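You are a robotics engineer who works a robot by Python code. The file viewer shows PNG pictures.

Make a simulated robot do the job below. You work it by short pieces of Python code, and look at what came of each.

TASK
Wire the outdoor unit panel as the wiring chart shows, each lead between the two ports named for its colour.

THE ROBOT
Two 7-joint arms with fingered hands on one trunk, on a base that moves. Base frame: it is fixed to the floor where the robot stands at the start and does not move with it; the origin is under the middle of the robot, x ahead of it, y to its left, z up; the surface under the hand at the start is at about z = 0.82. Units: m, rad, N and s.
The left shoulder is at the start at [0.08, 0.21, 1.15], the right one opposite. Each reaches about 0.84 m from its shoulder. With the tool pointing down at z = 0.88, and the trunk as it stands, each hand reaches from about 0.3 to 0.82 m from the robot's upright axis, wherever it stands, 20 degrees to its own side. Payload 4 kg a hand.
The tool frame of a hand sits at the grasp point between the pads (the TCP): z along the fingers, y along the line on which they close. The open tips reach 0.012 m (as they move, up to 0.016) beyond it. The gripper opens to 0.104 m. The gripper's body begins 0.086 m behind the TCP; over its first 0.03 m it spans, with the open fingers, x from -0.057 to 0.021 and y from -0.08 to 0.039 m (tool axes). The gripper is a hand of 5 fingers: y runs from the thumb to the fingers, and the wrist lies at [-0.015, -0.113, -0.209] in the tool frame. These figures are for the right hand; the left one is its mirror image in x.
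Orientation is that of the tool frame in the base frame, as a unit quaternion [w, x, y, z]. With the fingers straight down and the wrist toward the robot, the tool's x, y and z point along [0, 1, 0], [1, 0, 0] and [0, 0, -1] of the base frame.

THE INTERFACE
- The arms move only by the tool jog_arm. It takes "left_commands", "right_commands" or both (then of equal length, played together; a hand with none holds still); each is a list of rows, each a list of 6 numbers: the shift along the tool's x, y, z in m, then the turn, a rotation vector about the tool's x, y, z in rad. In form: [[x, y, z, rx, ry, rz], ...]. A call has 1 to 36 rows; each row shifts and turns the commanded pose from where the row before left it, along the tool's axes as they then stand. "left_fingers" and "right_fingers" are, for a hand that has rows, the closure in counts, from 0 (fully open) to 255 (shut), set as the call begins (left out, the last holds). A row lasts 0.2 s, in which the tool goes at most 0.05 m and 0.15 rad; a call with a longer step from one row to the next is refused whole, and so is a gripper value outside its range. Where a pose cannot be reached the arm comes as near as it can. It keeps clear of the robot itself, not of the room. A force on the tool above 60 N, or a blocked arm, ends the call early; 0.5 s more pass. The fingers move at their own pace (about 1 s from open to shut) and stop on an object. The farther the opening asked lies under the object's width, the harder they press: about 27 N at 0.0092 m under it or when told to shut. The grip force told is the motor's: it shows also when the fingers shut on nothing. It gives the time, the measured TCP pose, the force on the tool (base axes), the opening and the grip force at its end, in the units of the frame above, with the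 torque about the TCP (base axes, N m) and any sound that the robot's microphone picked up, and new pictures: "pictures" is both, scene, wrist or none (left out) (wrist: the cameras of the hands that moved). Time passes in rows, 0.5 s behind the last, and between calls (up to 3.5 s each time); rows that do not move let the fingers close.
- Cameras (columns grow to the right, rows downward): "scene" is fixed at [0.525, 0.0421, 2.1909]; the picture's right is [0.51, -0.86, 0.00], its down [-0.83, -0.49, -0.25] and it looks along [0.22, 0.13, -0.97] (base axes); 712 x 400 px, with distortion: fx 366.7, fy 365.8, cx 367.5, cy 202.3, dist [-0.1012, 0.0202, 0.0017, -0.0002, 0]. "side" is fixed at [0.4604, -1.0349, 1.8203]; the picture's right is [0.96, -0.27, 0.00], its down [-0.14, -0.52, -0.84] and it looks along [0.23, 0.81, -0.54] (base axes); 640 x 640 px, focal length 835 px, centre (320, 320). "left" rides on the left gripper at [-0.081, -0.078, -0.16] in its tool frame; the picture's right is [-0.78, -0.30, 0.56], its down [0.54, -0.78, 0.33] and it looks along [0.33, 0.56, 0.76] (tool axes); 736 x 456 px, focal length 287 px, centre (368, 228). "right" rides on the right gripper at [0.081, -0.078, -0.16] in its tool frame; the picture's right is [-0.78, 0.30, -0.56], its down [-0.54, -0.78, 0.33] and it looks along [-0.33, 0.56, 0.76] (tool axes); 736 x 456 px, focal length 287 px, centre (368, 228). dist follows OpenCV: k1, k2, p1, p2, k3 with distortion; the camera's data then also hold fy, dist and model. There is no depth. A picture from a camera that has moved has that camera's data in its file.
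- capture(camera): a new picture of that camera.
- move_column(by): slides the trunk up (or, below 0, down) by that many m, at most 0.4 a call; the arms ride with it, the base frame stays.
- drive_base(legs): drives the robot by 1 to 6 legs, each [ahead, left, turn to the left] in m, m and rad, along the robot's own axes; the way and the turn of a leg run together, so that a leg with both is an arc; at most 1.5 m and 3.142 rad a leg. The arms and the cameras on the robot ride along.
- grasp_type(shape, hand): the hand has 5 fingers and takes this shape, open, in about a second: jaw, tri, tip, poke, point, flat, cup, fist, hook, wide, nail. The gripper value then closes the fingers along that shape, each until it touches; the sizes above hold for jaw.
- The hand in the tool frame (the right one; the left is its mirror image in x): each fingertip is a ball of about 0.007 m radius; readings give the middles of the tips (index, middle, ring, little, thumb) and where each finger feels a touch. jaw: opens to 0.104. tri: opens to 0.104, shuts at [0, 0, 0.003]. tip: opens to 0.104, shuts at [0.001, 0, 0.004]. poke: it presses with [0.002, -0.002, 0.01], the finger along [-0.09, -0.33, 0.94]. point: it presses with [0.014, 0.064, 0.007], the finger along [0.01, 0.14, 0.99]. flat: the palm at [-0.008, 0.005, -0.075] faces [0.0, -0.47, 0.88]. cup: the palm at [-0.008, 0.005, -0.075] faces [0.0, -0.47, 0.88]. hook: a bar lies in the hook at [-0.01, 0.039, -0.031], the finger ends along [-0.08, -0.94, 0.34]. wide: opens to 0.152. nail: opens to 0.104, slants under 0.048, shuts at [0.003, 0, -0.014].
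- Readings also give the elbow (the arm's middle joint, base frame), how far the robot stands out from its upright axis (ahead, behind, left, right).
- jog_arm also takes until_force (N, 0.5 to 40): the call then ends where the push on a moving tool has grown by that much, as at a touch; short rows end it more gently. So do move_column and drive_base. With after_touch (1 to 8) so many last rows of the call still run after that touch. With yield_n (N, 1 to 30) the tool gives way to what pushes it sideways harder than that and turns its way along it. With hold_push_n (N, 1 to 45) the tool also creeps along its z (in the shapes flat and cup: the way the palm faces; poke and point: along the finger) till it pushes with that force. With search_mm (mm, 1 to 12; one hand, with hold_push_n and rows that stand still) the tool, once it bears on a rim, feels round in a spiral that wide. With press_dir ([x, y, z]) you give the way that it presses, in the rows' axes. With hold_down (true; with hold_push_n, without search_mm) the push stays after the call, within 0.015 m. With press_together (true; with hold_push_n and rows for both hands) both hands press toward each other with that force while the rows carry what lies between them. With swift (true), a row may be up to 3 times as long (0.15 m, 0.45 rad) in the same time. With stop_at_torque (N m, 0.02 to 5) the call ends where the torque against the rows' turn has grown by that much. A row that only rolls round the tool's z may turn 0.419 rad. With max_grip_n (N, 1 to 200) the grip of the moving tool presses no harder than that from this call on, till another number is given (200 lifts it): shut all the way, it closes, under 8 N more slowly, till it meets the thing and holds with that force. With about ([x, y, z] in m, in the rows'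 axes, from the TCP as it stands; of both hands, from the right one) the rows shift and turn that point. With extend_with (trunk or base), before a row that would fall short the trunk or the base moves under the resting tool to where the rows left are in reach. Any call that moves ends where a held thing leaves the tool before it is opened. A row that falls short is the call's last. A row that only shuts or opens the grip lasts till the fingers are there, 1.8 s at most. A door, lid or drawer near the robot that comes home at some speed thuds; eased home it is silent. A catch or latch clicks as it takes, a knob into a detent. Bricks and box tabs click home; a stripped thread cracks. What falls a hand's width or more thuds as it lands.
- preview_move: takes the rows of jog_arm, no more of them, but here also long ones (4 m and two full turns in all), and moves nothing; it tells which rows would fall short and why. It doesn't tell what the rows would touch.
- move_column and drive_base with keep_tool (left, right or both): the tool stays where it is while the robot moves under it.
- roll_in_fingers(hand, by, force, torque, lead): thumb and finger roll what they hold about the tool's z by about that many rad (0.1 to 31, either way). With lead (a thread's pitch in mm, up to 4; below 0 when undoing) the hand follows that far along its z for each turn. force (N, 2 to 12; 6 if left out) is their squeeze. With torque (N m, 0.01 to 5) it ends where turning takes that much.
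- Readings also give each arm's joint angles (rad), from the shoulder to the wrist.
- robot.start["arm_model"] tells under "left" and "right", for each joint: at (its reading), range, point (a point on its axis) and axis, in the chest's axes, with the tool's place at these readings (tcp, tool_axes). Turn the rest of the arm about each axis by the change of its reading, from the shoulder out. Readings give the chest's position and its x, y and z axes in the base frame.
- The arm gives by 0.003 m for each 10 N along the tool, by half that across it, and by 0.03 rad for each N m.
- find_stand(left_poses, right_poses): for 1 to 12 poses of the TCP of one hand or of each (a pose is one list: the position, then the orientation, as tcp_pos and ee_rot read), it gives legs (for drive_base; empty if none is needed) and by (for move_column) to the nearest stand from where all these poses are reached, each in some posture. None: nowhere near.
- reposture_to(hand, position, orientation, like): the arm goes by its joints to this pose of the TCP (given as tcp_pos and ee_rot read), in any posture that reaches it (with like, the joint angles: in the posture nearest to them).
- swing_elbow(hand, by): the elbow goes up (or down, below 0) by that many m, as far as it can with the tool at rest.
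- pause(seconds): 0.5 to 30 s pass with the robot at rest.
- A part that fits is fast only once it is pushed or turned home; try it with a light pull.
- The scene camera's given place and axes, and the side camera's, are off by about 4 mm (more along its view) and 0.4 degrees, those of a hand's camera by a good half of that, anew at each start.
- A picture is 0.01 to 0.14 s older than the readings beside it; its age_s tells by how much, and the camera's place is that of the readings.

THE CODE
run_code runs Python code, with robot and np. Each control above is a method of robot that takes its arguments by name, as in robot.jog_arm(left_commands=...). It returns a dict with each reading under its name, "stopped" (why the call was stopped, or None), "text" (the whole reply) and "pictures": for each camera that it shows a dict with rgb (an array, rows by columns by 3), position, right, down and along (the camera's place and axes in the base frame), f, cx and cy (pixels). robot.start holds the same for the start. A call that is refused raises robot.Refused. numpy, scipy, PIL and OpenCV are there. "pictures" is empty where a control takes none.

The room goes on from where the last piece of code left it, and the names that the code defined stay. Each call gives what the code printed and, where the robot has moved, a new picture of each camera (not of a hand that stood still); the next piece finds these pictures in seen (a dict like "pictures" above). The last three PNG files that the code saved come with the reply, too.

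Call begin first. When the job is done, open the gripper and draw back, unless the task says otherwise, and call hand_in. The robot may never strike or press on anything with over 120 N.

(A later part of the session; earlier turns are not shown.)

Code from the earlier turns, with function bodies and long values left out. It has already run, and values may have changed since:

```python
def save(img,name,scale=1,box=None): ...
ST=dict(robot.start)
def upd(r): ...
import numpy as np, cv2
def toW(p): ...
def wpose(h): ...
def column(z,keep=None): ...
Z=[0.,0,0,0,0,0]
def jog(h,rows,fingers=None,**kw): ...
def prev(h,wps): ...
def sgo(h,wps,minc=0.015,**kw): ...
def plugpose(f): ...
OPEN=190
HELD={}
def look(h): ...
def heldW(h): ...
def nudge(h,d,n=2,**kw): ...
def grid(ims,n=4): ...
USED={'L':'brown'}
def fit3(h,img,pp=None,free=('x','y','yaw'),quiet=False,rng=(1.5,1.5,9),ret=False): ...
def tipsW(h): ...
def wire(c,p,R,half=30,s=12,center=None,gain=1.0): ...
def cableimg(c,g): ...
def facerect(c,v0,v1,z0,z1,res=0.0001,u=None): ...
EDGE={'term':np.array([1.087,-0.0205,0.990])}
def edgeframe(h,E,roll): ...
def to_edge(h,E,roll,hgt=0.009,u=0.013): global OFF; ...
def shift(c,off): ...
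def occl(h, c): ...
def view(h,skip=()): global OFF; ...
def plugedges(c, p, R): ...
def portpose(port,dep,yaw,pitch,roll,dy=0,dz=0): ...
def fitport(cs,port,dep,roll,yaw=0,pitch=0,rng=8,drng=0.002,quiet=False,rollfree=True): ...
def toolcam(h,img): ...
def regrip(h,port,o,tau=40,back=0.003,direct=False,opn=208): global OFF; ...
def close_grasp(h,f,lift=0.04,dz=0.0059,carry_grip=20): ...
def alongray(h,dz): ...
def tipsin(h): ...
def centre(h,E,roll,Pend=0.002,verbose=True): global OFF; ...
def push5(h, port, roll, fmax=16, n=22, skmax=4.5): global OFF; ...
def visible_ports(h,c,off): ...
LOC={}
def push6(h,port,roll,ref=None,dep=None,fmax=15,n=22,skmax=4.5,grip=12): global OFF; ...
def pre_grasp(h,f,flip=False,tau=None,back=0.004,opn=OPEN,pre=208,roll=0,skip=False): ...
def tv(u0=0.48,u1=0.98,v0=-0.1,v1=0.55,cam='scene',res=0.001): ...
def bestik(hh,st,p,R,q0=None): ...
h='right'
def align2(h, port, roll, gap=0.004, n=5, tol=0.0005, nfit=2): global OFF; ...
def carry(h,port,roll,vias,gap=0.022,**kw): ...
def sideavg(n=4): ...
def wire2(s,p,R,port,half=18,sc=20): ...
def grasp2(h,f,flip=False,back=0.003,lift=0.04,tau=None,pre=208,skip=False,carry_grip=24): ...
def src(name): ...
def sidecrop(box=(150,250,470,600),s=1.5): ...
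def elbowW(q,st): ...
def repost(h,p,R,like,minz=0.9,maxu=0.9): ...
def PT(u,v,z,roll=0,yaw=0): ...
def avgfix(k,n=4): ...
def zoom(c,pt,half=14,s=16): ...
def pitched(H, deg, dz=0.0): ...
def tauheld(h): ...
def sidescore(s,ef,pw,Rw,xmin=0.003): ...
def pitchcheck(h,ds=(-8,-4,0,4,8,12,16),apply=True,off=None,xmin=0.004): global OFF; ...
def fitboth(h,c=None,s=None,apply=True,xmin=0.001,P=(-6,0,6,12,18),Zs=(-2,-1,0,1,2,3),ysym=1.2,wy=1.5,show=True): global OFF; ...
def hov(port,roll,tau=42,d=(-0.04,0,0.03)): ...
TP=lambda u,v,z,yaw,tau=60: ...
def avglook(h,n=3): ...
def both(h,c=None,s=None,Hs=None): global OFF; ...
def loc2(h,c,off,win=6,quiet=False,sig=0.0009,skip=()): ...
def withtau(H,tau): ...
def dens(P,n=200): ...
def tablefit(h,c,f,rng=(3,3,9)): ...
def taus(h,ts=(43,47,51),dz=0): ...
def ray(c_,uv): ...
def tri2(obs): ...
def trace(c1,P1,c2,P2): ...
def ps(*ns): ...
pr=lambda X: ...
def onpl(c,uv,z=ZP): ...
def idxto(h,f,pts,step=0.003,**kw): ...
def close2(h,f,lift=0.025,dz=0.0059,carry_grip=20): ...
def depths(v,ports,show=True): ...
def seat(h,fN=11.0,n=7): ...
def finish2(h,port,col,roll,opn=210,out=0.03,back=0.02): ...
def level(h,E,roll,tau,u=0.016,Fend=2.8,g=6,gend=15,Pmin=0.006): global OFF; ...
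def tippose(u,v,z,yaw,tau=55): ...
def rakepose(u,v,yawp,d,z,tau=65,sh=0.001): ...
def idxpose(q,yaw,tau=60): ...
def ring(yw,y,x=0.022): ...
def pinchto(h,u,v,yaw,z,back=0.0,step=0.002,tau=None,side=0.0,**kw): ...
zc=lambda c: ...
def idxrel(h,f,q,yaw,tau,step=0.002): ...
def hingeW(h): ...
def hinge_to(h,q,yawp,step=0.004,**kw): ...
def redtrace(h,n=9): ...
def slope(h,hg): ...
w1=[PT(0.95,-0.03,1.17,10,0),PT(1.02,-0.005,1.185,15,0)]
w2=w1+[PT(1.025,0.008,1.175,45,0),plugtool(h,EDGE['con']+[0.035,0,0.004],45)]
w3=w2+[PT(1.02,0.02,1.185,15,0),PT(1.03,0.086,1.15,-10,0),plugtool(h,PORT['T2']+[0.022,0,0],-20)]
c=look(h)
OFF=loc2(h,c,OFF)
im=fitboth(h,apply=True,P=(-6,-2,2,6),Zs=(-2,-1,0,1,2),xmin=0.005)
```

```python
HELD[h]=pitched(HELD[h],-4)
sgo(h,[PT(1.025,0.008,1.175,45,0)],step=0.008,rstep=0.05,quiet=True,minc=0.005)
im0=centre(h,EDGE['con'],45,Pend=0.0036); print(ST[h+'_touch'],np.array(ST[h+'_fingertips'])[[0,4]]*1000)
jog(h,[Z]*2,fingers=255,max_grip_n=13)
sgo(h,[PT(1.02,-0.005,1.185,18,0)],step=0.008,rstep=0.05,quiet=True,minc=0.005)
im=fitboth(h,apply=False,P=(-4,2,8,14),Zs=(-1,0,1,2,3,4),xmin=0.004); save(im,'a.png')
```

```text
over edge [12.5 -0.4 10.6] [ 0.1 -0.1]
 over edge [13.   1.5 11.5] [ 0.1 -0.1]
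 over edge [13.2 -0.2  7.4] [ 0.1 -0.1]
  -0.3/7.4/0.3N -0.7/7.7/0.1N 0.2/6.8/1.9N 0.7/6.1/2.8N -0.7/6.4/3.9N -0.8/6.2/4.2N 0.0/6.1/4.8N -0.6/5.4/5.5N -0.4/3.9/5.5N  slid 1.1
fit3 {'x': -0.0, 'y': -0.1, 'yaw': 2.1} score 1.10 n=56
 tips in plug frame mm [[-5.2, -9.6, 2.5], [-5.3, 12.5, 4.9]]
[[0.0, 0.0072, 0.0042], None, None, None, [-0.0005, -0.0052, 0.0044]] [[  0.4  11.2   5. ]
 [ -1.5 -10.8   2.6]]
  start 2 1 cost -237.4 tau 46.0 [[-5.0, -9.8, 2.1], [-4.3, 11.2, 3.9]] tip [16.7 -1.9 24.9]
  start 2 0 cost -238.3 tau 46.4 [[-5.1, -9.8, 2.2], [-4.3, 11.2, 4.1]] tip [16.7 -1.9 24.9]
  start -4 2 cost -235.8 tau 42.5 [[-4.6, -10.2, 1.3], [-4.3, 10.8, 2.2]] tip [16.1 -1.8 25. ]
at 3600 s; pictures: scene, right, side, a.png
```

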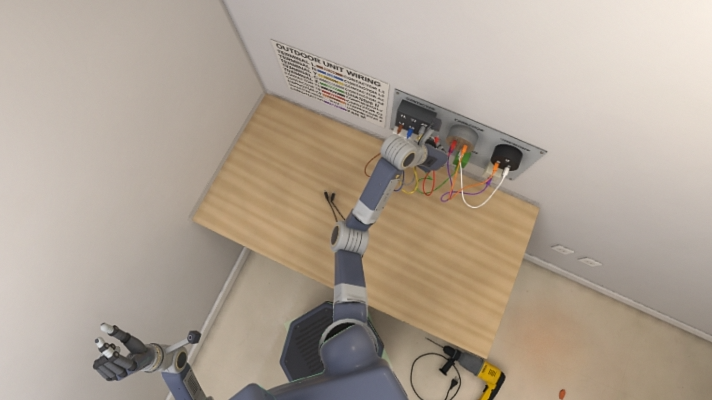

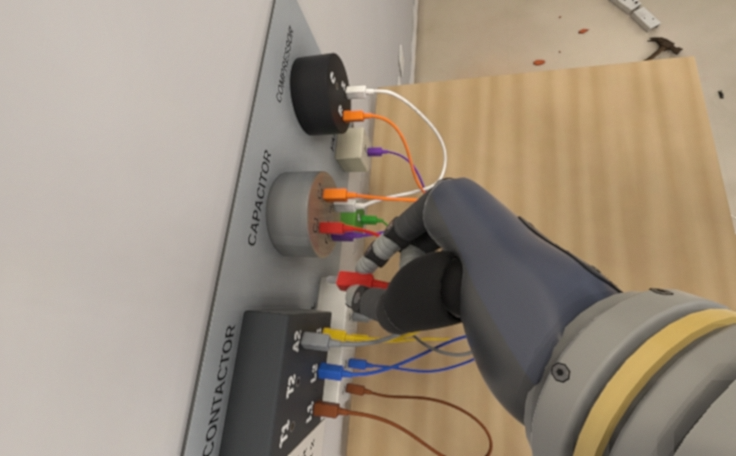

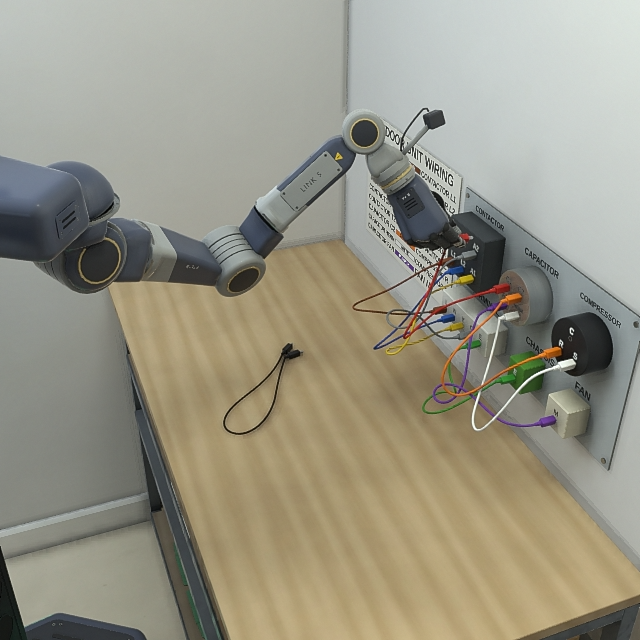

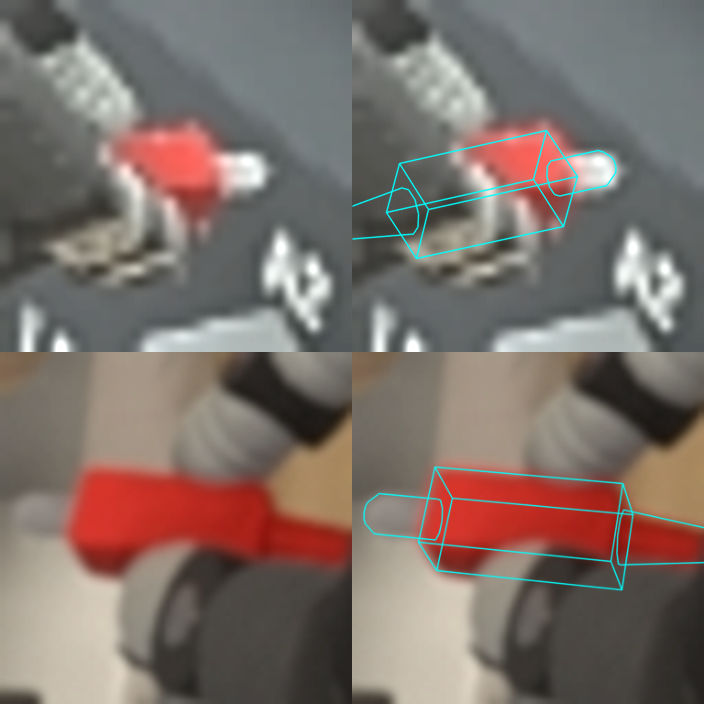

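```python
im=fitboth(h,apply=True,P=(-2,0),Zs=(0,1,2),xmin=0.004); a=HELD[h][1][:,0]; t0=np.degrees(np.arctan2(a[0],a[2])); HELD[h]=pitched(HELD[h],43-t0); print(t0,tipsin(h))
sgo(h,[PT(1.025,0.008,1.175,45,0)],step=0.008,rstep=0.05,quiet=True,minc=0.005)
im0=centre(h,EDGE['con'],45,Pend=0.0043); print(ST[h+'_touch'],np.array(ST[h+'_fingertips'])[[0,4]]*1000)
jog(h,[Z]*2,fingers=255,max_grip_n=13)
sgo(h,[PT(1.02,-0.005,1.185,18,0)],step=0.008,rstep=0.05,quiet=True,minc=0.005)
im=fitboth(h,apply=False,P=(-4,2,8,14),Zs=(-1,0,1,2,3,4),xmin=0.004); save(im,'a.png')
```

```text
start 0 1 cost -237.5 tau 46.3 [[-5.1, -9.7, 2.2], [-4.2, 11.3, 4.1]] tip [16.7 -1.9 24.9]
  start -2 2 cost -235.2 tau 43.4 [[-4.7, -10.2, 1.5], [-4.3, 10.9, 2.5]] tip [16.3 -1.8 24.9]
  start 0 2 cost -234.9 tau 42.7 [[-4.6, -10.2, 1.3], [-4.3, 10.8, 2.3]] tip [16.2 -1.8 24.9]
46.31624919800242 [[-5.0, -9.7, 2.2], [-4.3, 11.3, 4.2]]
off [-2.9 -1.9 -0.3] sd [0.6 1.3 1.7] rot [ 0.07 -0.01 -0.04] T1:0.88/0.1
 over edge [12.9  0.6 12.5] [-0.4 -0.3]
off [-2.9 -2.1  0.2] sd [0.6 1.9 2.3] rot [ 0.08 -0.01 -0.04] T1:0.90/0.1
 over edge [12.3 -0.5  8.5] [-0.4 -0.3]
off [-2.9 -2.2  0.3] sd [0.6 2.1 2.5] rot [ 0.08 -0.01 -0.04] T1:0.89/0.1
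  -0.6/8.4/0.4N -0.7/6.6/1.9N -0.7/6.1/3.4N -0.5/6.3/3.1N -1.3/6.0/3.5N -1.2/5.8/4.5N -1.3/4.8/5.3N -1.2/5.0/4.7N -1.0/4.4/5.5N  slid 0.6
fit3 {'x': 0.4, 'y': 0.2, 'yaw': 0.1} score 1.11 n=56
 tips in plug frame mm [[-4.6, -8.2, 2.2], [-5.7, 12.5, 3.5]]
[[-0.0006, 0.0061, 0.0045], None, None, None, [-0.0004, -0.0061, 0.0032]] [[  1.4   9.4   5.3]
 [ -1.7 -11.1   3.4]]
  start 2 3 cost -235.0 tau 44.5 [[-4.4, -11.1, -1.7], [-3.1, 11.6, 1.2]] tip [18.2 -2.7 22.5]
  start 2 4 cost -234.4 tau 43.5 [[-4.3, -11.1, -1.9], [-3.0, 11.5, 0.8]] tip [18.  -2.7 22.6]
  start 2 2 cost -235.3 tau 44.7 [[-4.5, -11.0, -1.7], [-3.1, 11.6, 1.4]] tip [18.2 -2.6 22.6]
at 3633 s; pictures: scene, right, side, a.png
```

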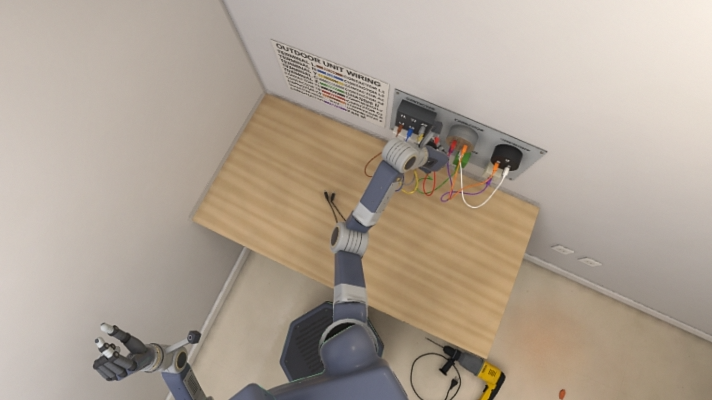

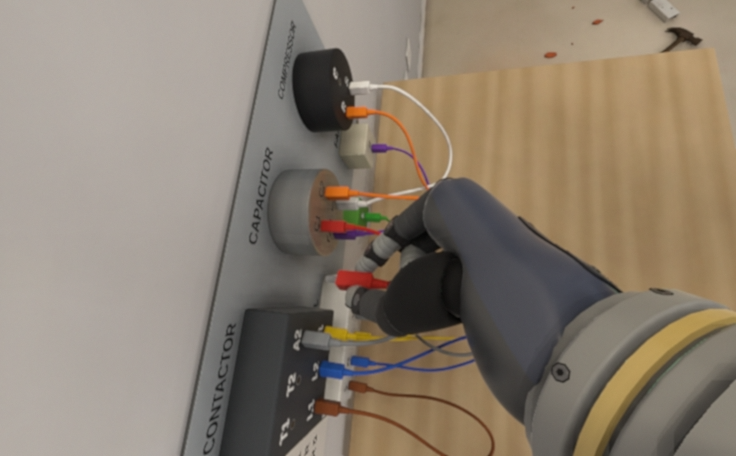

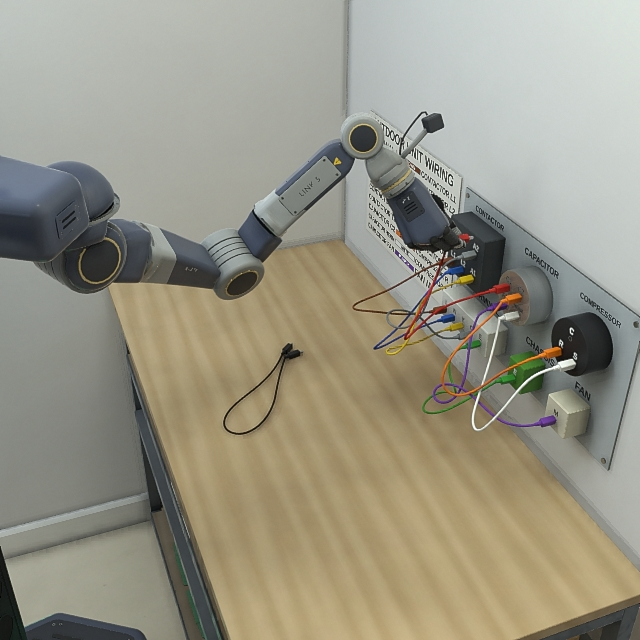

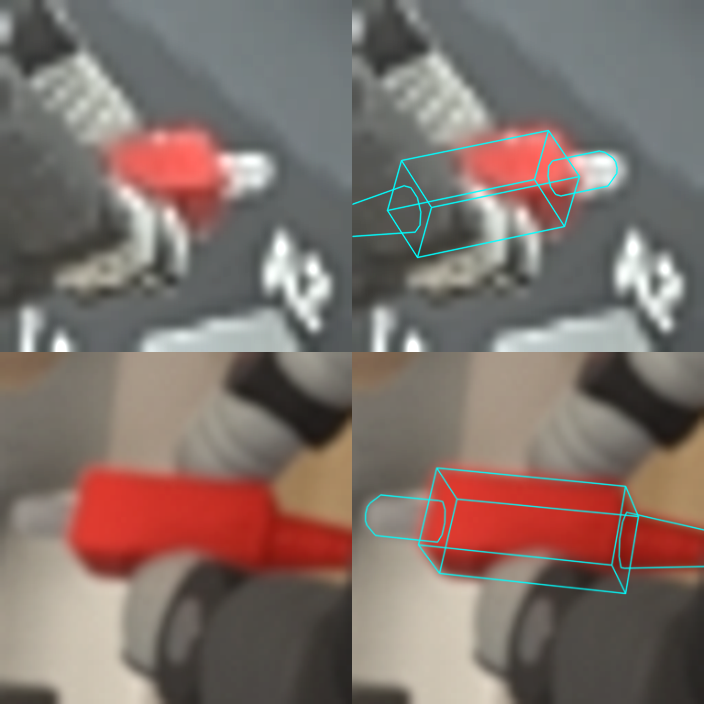

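```python
im=fitboth(h,apply=True,P=(0,2),Zs=(2,3),xmin=0.004); jog(h,[Z]*2,fingers=255,max_grip_n=12)
carry(h,'T2',-18,[((1.04,0.05,1.19),5,0),((1.045,0.088,1.16),-10,0)],gap=0.022)
im=align2(h,'T2',-18); save(im,'a.png'); save(both(h),'b.png'); print(np.array(ST[h+'_fingertips'])[[0,4]]*1000)
```

```text
start 2 3 cost -233.9 tau 44.1 [[-4.4, -11.1, -1.8], [-3.1, 11.6, 1.0]] tip [18.1 -2.6 22.6]
  start 0 3 cost -233.3 tau 43.9 [[-4.3, -11.1, -1.8], [-3.1, 11.5, 0.8]] tip [18.1 -2.6 22.5]
  start 2 2 cost -234.0 tau 45.1 [[-4.5, -11.0, -1.5], [-3.1, 11.6, 1.4]] tip [18.3 -2.6 22.5]
 q [0.417, 1.103, 0.141, 0.726, -1.258, -1.573, 2.183] elbow [0.63 0.12 1.14]
off [-2.3 -1.9  1.4] sd [0.3 0.3 0.5] rot [ 0.03 -0.05 -0.02] A1:0.97/0.0 A2:0.98/0.1 L1:0.98/0.1 L2:0.97/0.0 T1:0.98/0.0 T2:0.97/0.1
 fits differ by 6.0 deg, moved 4.1 deg [[-3.9, -10.4, -0.4], [-4.5, 11.7, 1.4]]
 align [-3.4  1.   0.7] ang 0.1
 align [-4.1  0.5  0.3] ang 0.1
 align [-4.1 -0.5  0.4] ang 0.1
[[  0.6  10.6   3.9]
 [  0.7 -11.4   2.3]]
at 3645 s; pictures: scene, right, side, a.png, b.png
```

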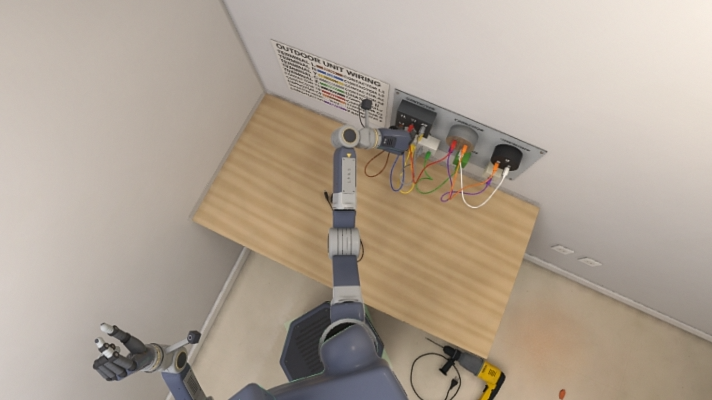

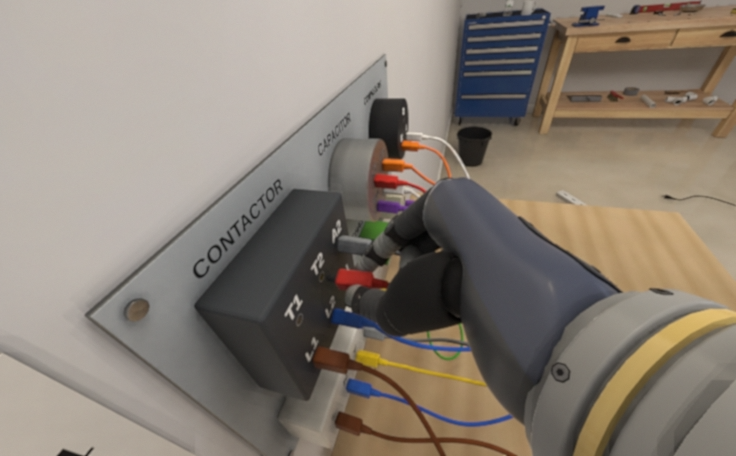

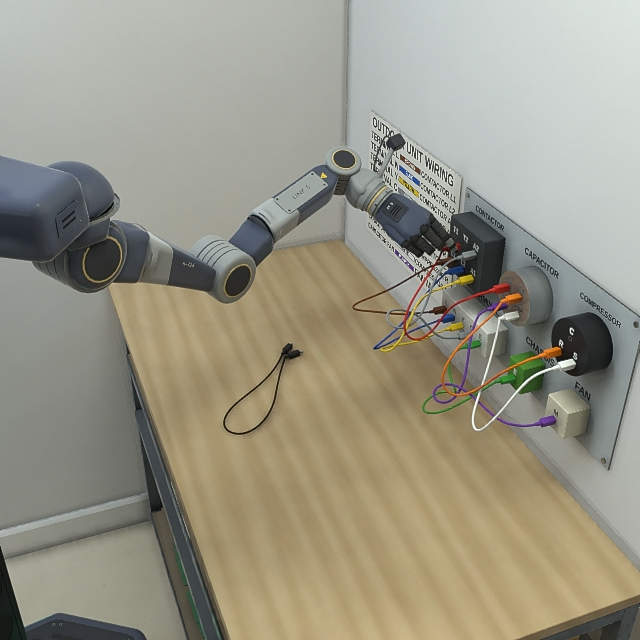

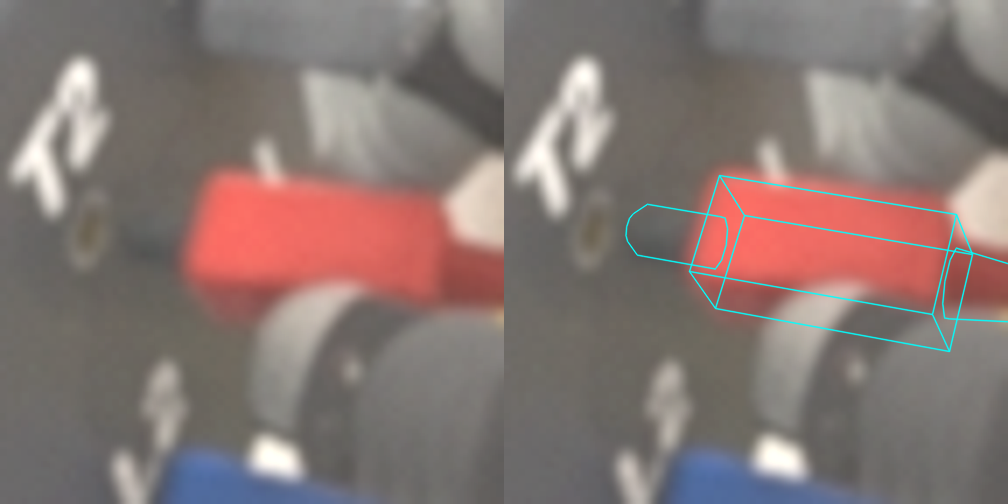

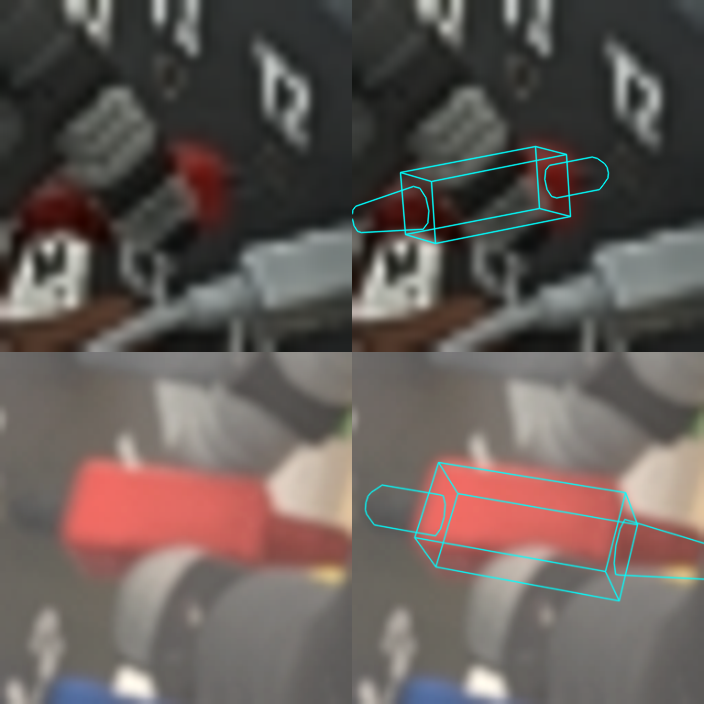

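```python
nudge(h,[-0.005,0,0],2); upd(robot.pause(seconds=1.0))
im=align2(h,'T2',-18); save(im,'b.png')
c=look(h); H=fit3(h,c['rgb'],quiet=True); dang=np.degrees(np.linalg.norm(H[1][:,0]-HELD[h][1][:,0])); print('dang',dang)
if dang<2.5:
    sn,ims=push8(h,'T2',-18,nmin=1); print(sn); save(grid(ims[-12:],4),'a.png')
```

```text
off [-2.  -2.1  1.6] sd [0.3 0.3 0.5] rot [ 0.04 -0.03 -0.  ] A2:0.97/0.1 L1:0.98/0.1 L2:0.96/0.0 T1:0.97/0.0 T2:0.97/0.2
 fits differ by 0.2 deg, moved 1.0 deg [[-4.2, -10.5, -0.4], [-3.7, 11.3, 3.1]]
 align [-4.   0.2 -0.8] ang 0.3
 align [-4.3 -0.1  0. ] ang 0.3
dang 1.130230077965464
 dep -4.0 tip [0.4 0.1] e [-0.1  0.2] F [-0.  -0.4  0. ] g6 sk0.0 n5 w22.1 
 dep -2.6 tip [0.3 1. ] e [0.  1.1] F [-0.   0.1 -0.2] g5 sk0.0 n5 w22.1 
 dep -2.7 tip [0.6 0.7] e [0.  0.8] F [-0.1  0.3 -0.1] g5 sk0.0 n5 w22.1 
 dep -2.2 tip [-0.4 -1. ] e [-0.8 -0.9] F [-0.2 -0.1 -0.3] g5 sk0.0 n5 w22.1 
 dep -2.2 tip [-0.6 -1. ] e [-0.8 -0.9] F [-0.2 -0.  -0.1] g6 sk0.0 n5 w22.1 
 dep -2.4 tip [-0.5 -1. ] e [-1.1 -1.6] F [-0.2  0.3 -0.3] g5 sk1.9 n5 w21.1 
 dep -2.3 tip [0.9 0.5] e [-0.8 -0.6] F [ 0.3 -0.3 -0.3] g5 sk2.6 n5 w22.4 
 dep -0.4 tip [0.1 0.2] e [-0.7 -1.4] F [-0.2 -0.1 -0.5] g5 sk1.8 n5 w23.7 
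 dep 0.6 n img -2.4 pinch -1.0 e [-2.2 -0.8] F [-0.2  0.1  0.1] g5 sk1.8 n5 w23.7 
 dep 0.2 n img -0.9 pinch 0.4 e [-0.5 -0.1] F [-0.1 -0.1 -0. ] g5 sk2.5 n5 w22.6 
 dep 1.1 n img -0.7 pinch -0.3 e [-0.6 -0.2] F [-0.9 -0.5  0.1] g5 sk3.2 n5 w20.3 
 dep 2.5 n img -0.6 pinch 0.4 e [-0.3 -0.1] F [-2.2 -0.9 -0. ] g10 sk3.2 n4 w20.3 
 dep 3.4 n img -1.1 pinch 0.1 e [-0.5  0.3] F [-4.  -1.2  0.6] g12 sk3.2 n4 w20.3 
 dep 4.4 n img -0.8 pinch 1.1 e [0.8 1.2] F [-6.  -0.8  0. ] g12 sk3.2 n4 w21.7 
 dep 4.2 n img -0.5 pinch 1.4 e [ 0.5 -0.2] F [-5.4 -0.5  0.3] g12 sk3.2 n4 w21.7 
 dep 4.5 n img -1.1 pinch 0.7 e [-0.1  0.2] F [-7.5 -0.2  0.9] g12 sk3.2 n4 w21.7 
 dep 5.4 n img -1.3 pinch 0.5 e [-0.1  0.6] F [-10.   -1.5   0.5] g12 sk4.2 n4 w21.2 
 dep 5.8 n img -1.3 pinch -0.3 e [-0.7  0.8] F [-11.1  -0.9   0.2] g12 sk2.2 n4 w20.0 
 dep 9.0 n img -0.6 pinch 0.4 e [-0.2  0.1] F [-8.8 -0.3  0.4] g12 sk2.2 n4 w20.0 ['heard: snap']
True
at 3673 s; pictures: scene, right, side, b.png, a.png
```

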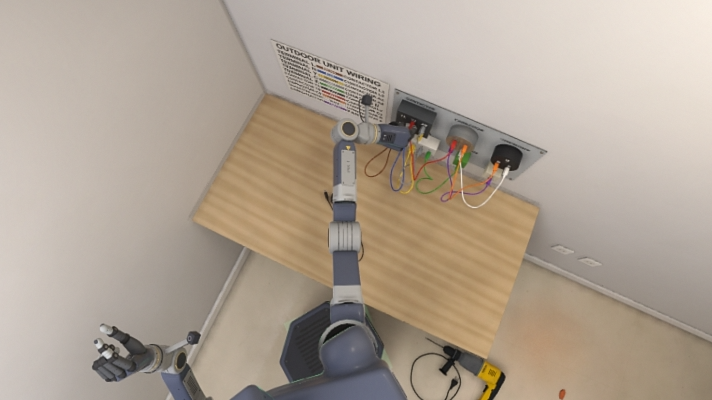

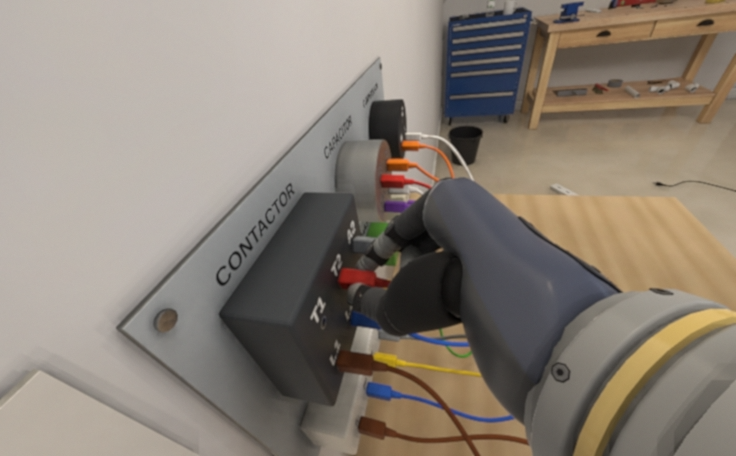

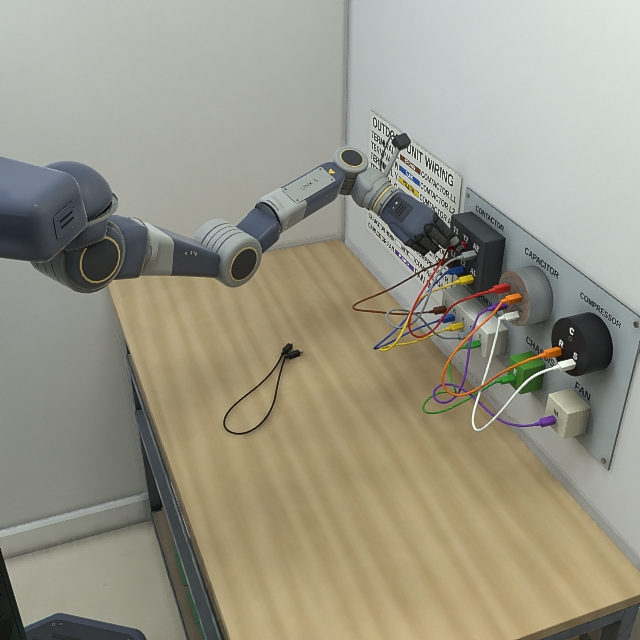

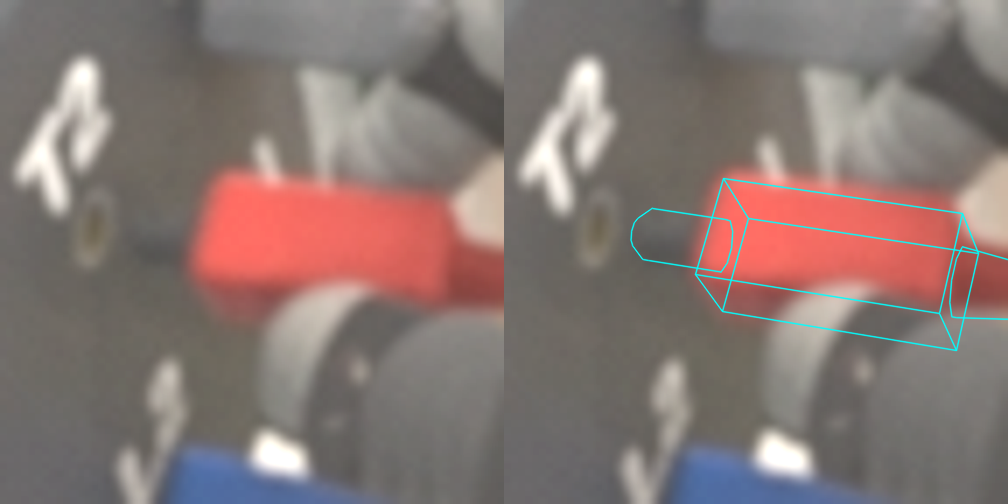

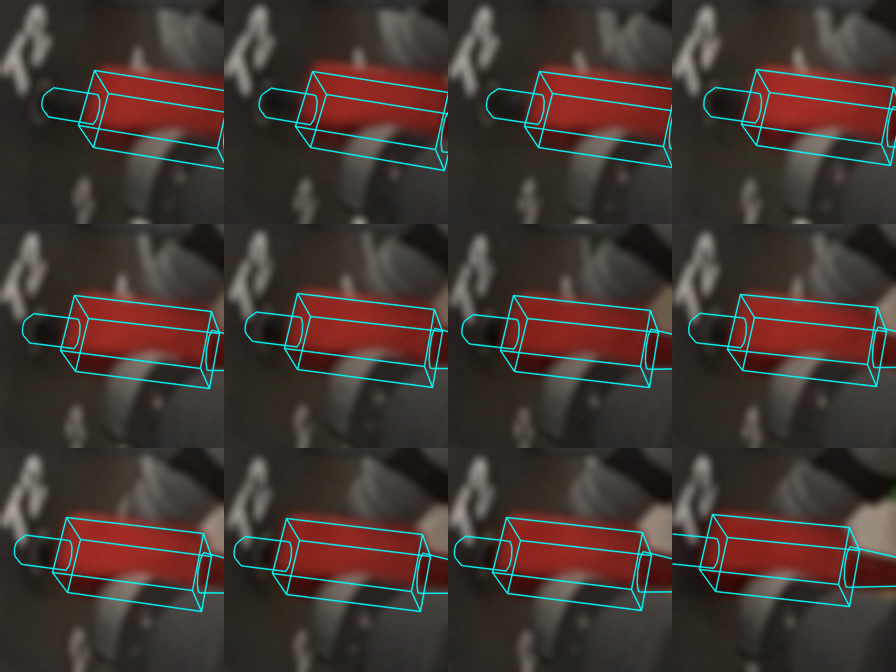

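```python
im=finish2(h,'T2','red',-18,opn=212); save(im,'a.png')
p,R=wpose(h); sgo(h,[(p+[-0.03,0,0.02],R)],step=0.01,quiet=True,minc=0.005)
p,R=hov('T2',10); sgo(h,[(p+[-0.02,-0.03,0.025],R)],step=0.01,rstep=0.08,quiet=True,minc=0.005,fingers=OPEN); v=view(h,()); print(LOC['n'])
o_,ims=depths(v,['T2','A2','L1','L2']); save(np.vstack(ims),'b.png'); print(USED)
```

```text
seat F [-11.7  -0.3  -0. ]
 pull F [ 2.9  0.5 -0.4] moved -3.0
 reseat F [-11.7  -0.3   0.3] pinch [-13.    1.5   2.6]
fitport dep 9.4 yaw -2.0 pitch -1.6 roll -14.8 lat -0.1,0.1 rear n -2.6 r 0.0 score 48
4
{'T2': '9.1 (r-12 s132)', 'A2': '8.2 (r26 s83)', 'L1': '8.9 (r7 s119)', 'L2': '5.7 (r-2 s106)'}
{'L': 'brown', 'L1': 'brown', 'N': 'blue', 'L2': 'blue', 'Y': 'yellow', 'A1': 'yellow', 'C': 'grey', 'A2': 'grey', 'E': 'green', 'chE': 'green', 'M': 'purple', 'FAN': 'purple', 'cS': 'white', 'HERM': 'white', 'cR': 'orange', 'C2': 'orange', 'C1': 'red', 'T2': 'red'}
at 3706 s; pictures: scene, right, side, a.png, b.png
```

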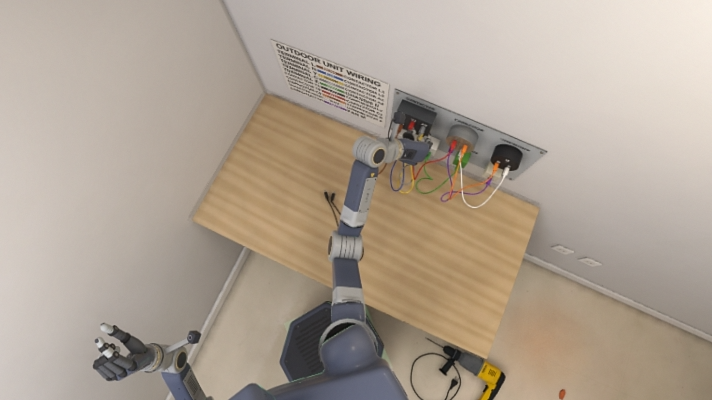

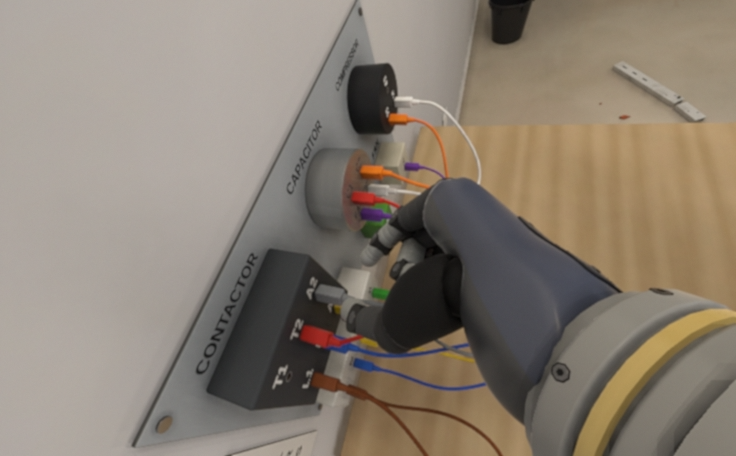

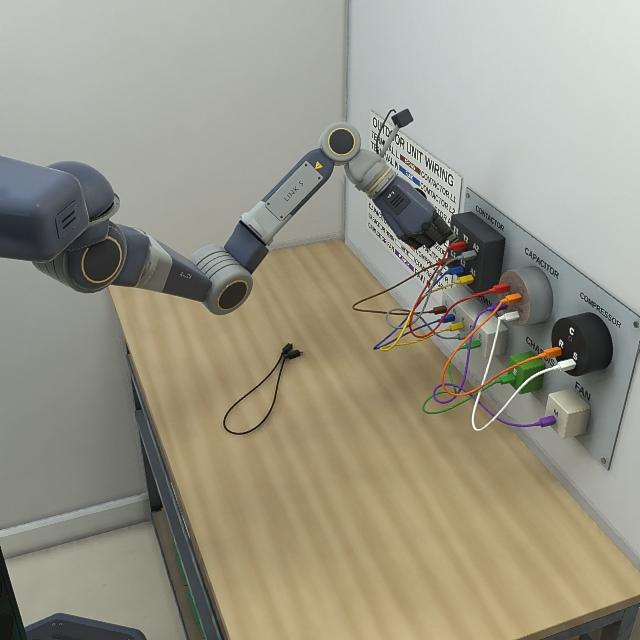

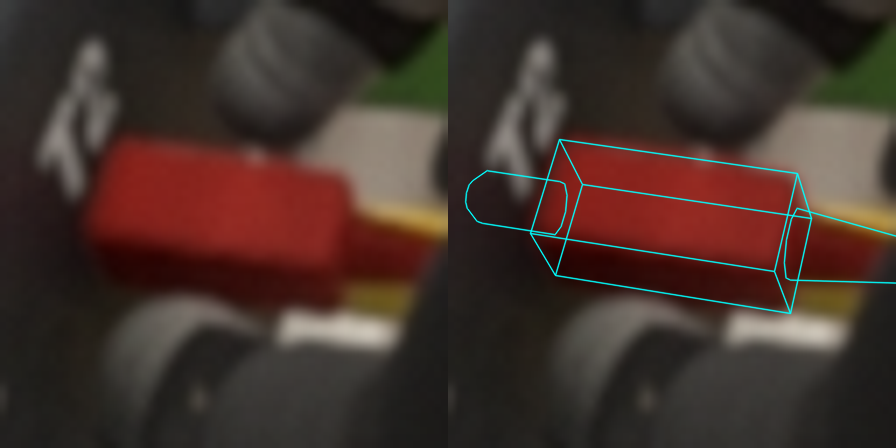

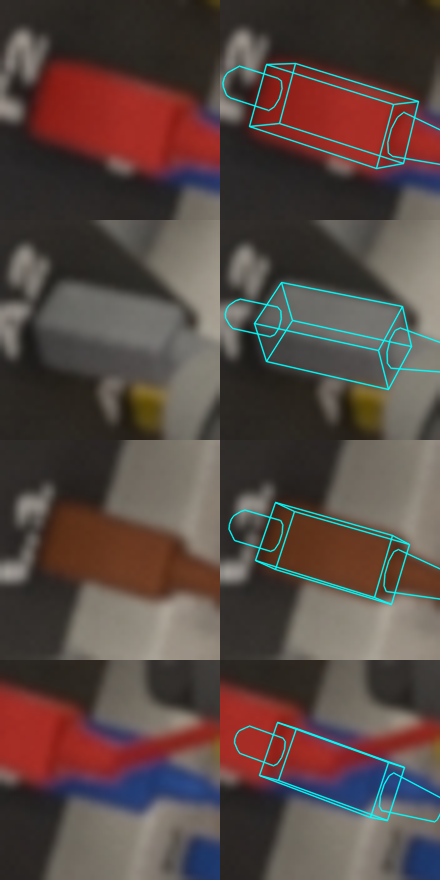

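```python
sgo(h,[TP(0.92,0.10,1.20,5,50),TP(0.78,0.2,1.10,25,50),TP(0.73,0.23,0.95,35,45)],step=0.025,rstep=0.08,quiet=True,fingers=OPEN); column(1.26,keep=h); print(ST[h+'_joint angles'],toW(ST[h+'_elbow']))
sgo(h,[TP(0.765,0.255,0.885,35,45)],step=0.015,quiet=True)
c=avglook(h,2); print(ST[h+'_joint angles'],toW(ST[h+'_elbow'])); save(np.clip(c['rgb'][200:380,220:460].astype(float)*1.5,0,255).astype(np.uint8),'a.png',5)
```

```text
[-0.244, 0.08, 0.119, 1.848, -0.929, -1.553, 2.152] [ 0.4086 -0.0116  0.9639]
[-0.202, 0.145, 0.145, 1.562, -0.939, -1.367, 2.292] [0.4122 0.0038 0.9619]
at 3714 s; pictures: scene, right, left, side, a.png
```

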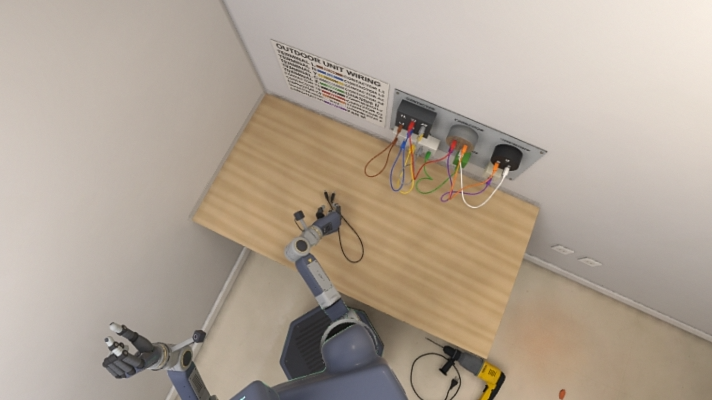

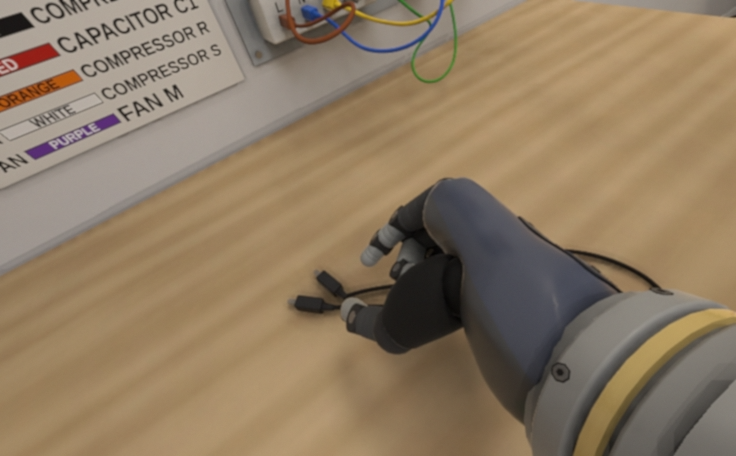

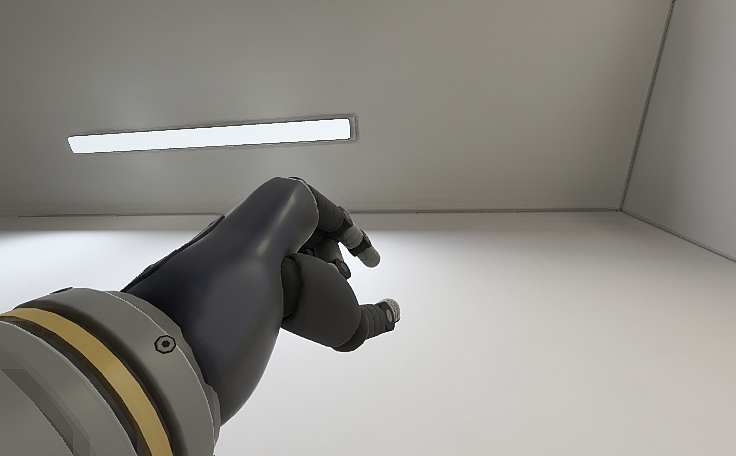

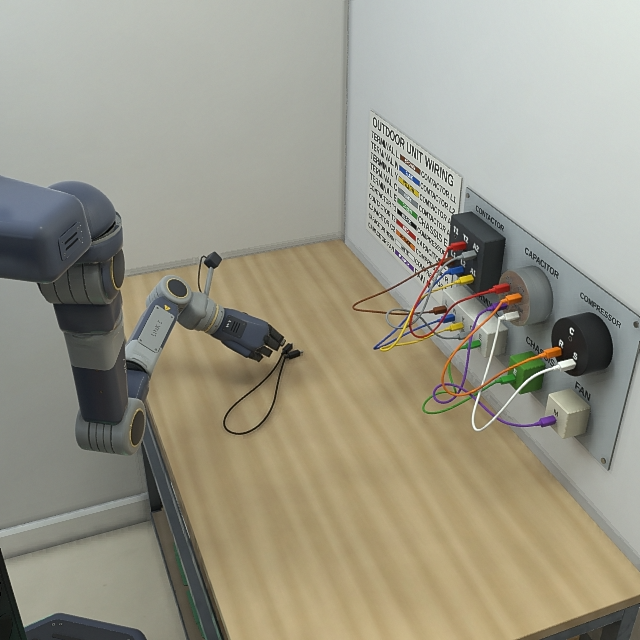

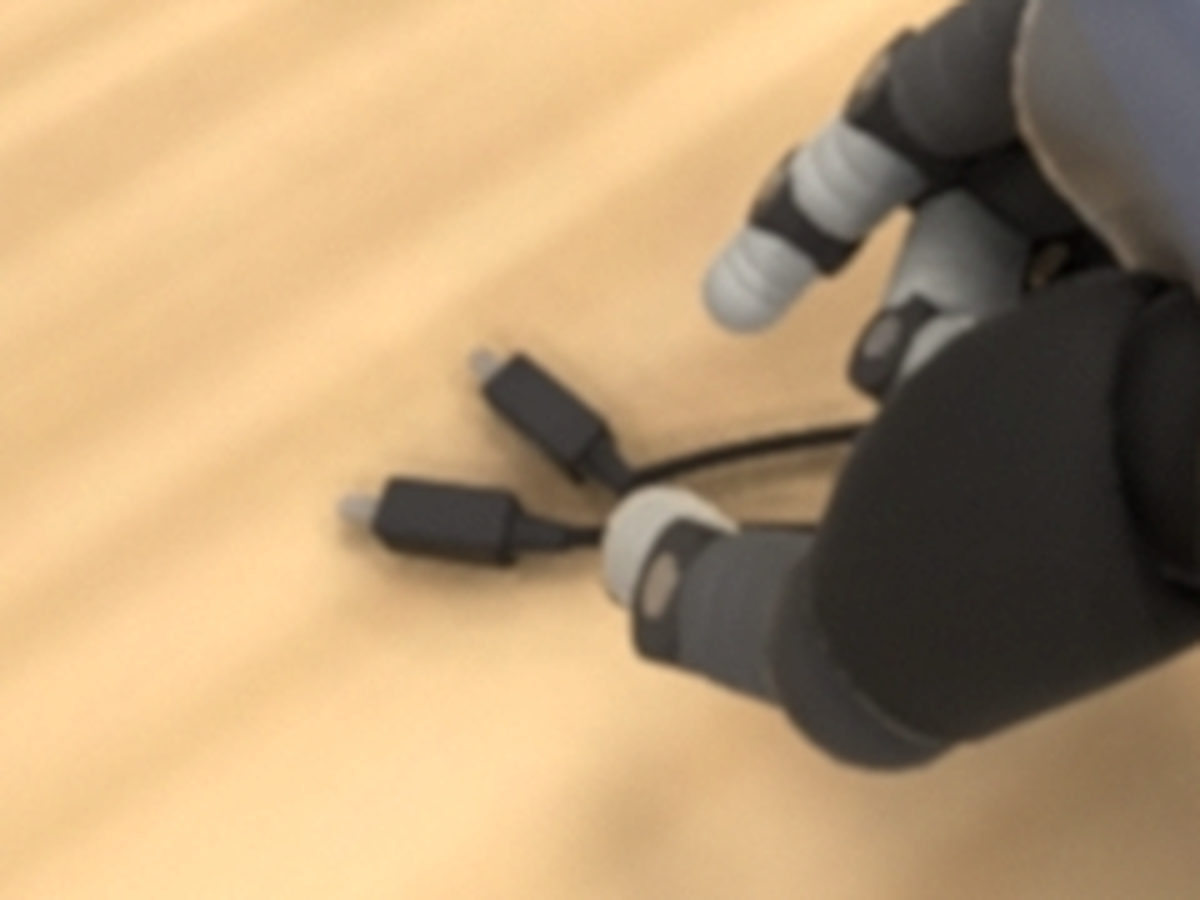

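```python
def guess(c,tip,rear,mid):
    a,b,m=onpl(c,tip),onpl(c,rear),onpl(c,mid); return (m[0],m[1],np.degrees(np.arctan2(*(a-b)[[1,0]])))
fA=guess(c,(290,302),(332,307),(309,304)); fB=guess(c,(316,272),(345,296),(329,283)); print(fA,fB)
fA=tuple(float(x) for x in tablefit(h,c,fA)); fB=tuple(float(x) for x in tablefit(h,c,fB)); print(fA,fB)
pp,Rp=plugpose(fA); print((plugpose(fB)[0]-pp)@Rp*1000)
save(np.vstack([wire(c,*plugpose(fA),half=30,s=8,gain=2.0),wire(c,*plugpose(fB),half=30,s=8,gain=2.0)]),'a.png'); ps('edgefun','fit3','plugedges')
```

```text
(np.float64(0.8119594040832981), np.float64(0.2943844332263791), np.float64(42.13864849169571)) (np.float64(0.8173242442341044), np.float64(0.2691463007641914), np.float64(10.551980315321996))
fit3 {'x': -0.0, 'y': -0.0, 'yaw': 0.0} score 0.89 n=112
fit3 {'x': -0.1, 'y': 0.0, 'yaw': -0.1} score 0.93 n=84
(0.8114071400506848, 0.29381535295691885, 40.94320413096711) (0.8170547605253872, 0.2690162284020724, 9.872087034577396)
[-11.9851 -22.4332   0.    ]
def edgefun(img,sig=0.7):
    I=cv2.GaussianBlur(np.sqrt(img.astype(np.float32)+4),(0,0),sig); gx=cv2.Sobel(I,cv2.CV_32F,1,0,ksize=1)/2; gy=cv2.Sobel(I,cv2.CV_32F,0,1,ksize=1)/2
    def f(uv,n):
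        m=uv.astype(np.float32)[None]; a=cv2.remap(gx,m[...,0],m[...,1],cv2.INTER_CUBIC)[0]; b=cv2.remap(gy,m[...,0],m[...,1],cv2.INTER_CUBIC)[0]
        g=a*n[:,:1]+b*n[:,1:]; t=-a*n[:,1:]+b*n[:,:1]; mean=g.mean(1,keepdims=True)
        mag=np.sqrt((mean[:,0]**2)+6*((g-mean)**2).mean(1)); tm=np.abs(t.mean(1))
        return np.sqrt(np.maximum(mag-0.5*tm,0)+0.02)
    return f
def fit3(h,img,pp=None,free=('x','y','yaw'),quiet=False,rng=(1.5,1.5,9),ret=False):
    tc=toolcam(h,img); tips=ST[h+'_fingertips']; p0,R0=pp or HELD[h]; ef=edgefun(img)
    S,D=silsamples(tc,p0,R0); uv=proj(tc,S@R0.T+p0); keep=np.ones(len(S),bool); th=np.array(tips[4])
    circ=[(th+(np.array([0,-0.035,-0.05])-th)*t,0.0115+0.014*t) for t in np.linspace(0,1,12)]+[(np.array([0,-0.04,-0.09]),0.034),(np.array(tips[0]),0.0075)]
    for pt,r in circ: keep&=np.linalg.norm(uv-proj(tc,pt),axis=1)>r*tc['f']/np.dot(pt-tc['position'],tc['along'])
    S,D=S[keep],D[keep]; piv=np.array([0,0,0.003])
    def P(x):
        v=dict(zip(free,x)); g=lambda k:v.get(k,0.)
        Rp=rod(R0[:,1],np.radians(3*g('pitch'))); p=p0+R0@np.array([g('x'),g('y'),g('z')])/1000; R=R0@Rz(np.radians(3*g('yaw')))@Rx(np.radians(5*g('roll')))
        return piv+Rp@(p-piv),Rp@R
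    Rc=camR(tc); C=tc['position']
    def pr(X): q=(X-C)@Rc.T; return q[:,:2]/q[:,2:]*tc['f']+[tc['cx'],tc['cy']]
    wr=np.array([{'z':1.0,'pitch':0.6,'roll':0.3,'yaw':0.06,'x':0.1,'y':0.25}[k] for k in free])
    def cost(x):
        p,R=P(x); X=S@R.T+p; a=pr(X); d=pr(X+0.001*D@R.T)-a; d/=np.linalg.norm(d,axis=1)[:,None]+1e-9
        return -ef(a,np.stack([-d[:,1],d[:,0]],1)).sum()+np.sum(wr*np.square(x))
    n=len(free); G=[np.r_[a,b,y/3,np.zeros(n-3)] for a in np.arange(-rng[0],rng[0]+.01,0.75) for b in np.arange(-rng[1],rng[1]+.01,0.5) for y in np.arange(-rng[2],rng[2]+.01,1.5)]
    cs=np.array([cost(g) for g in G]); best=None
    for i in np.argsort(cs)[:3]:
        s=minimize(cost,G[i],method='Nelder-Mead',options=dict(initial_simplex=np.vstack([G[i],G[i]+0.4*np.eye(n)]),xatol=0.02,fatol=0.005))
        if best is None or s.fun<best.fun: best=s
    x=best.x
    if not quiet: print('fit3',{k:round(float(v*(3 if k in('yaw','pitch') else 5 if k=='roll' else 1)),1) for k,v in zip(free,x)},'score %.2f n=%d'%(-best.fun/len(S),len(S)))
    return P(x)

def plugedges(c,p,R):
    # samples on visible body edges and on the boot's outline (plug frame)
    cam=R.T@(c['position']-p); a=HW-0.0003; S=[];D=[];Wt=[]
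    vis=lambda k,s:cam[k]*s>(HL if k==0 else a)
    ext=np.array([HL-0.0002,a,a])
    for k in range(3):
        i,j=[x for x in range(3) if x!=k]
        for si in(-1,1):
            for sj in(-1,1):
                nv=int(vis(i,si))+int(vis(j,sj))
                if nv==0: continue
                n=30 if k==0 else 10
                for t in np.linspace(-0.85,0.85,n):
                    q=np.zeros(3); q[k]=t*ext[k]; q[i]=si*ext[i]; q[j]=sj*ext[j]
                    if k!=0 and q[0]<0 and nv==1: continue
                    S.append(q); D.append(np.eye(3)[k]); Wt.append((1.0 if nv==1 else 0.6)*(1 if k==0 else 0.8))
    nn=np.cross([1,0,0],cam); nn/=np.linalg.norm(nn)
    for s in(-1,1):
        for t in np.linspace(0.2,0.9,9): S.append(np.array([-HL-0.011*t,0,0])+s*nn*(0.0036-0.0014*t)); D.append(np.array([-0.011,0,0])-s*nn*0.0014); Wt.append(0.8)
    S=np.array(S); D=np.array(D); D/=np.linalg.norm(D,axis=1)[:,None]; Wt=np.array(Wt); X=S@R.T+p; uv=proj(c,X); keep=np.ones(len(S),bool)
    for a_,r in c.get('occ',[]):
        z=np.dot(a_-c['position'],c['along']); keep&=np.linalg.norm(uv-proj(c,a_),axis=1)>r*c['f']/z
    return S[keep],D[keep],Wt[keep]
at 3714 s; pictures: a.png
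```

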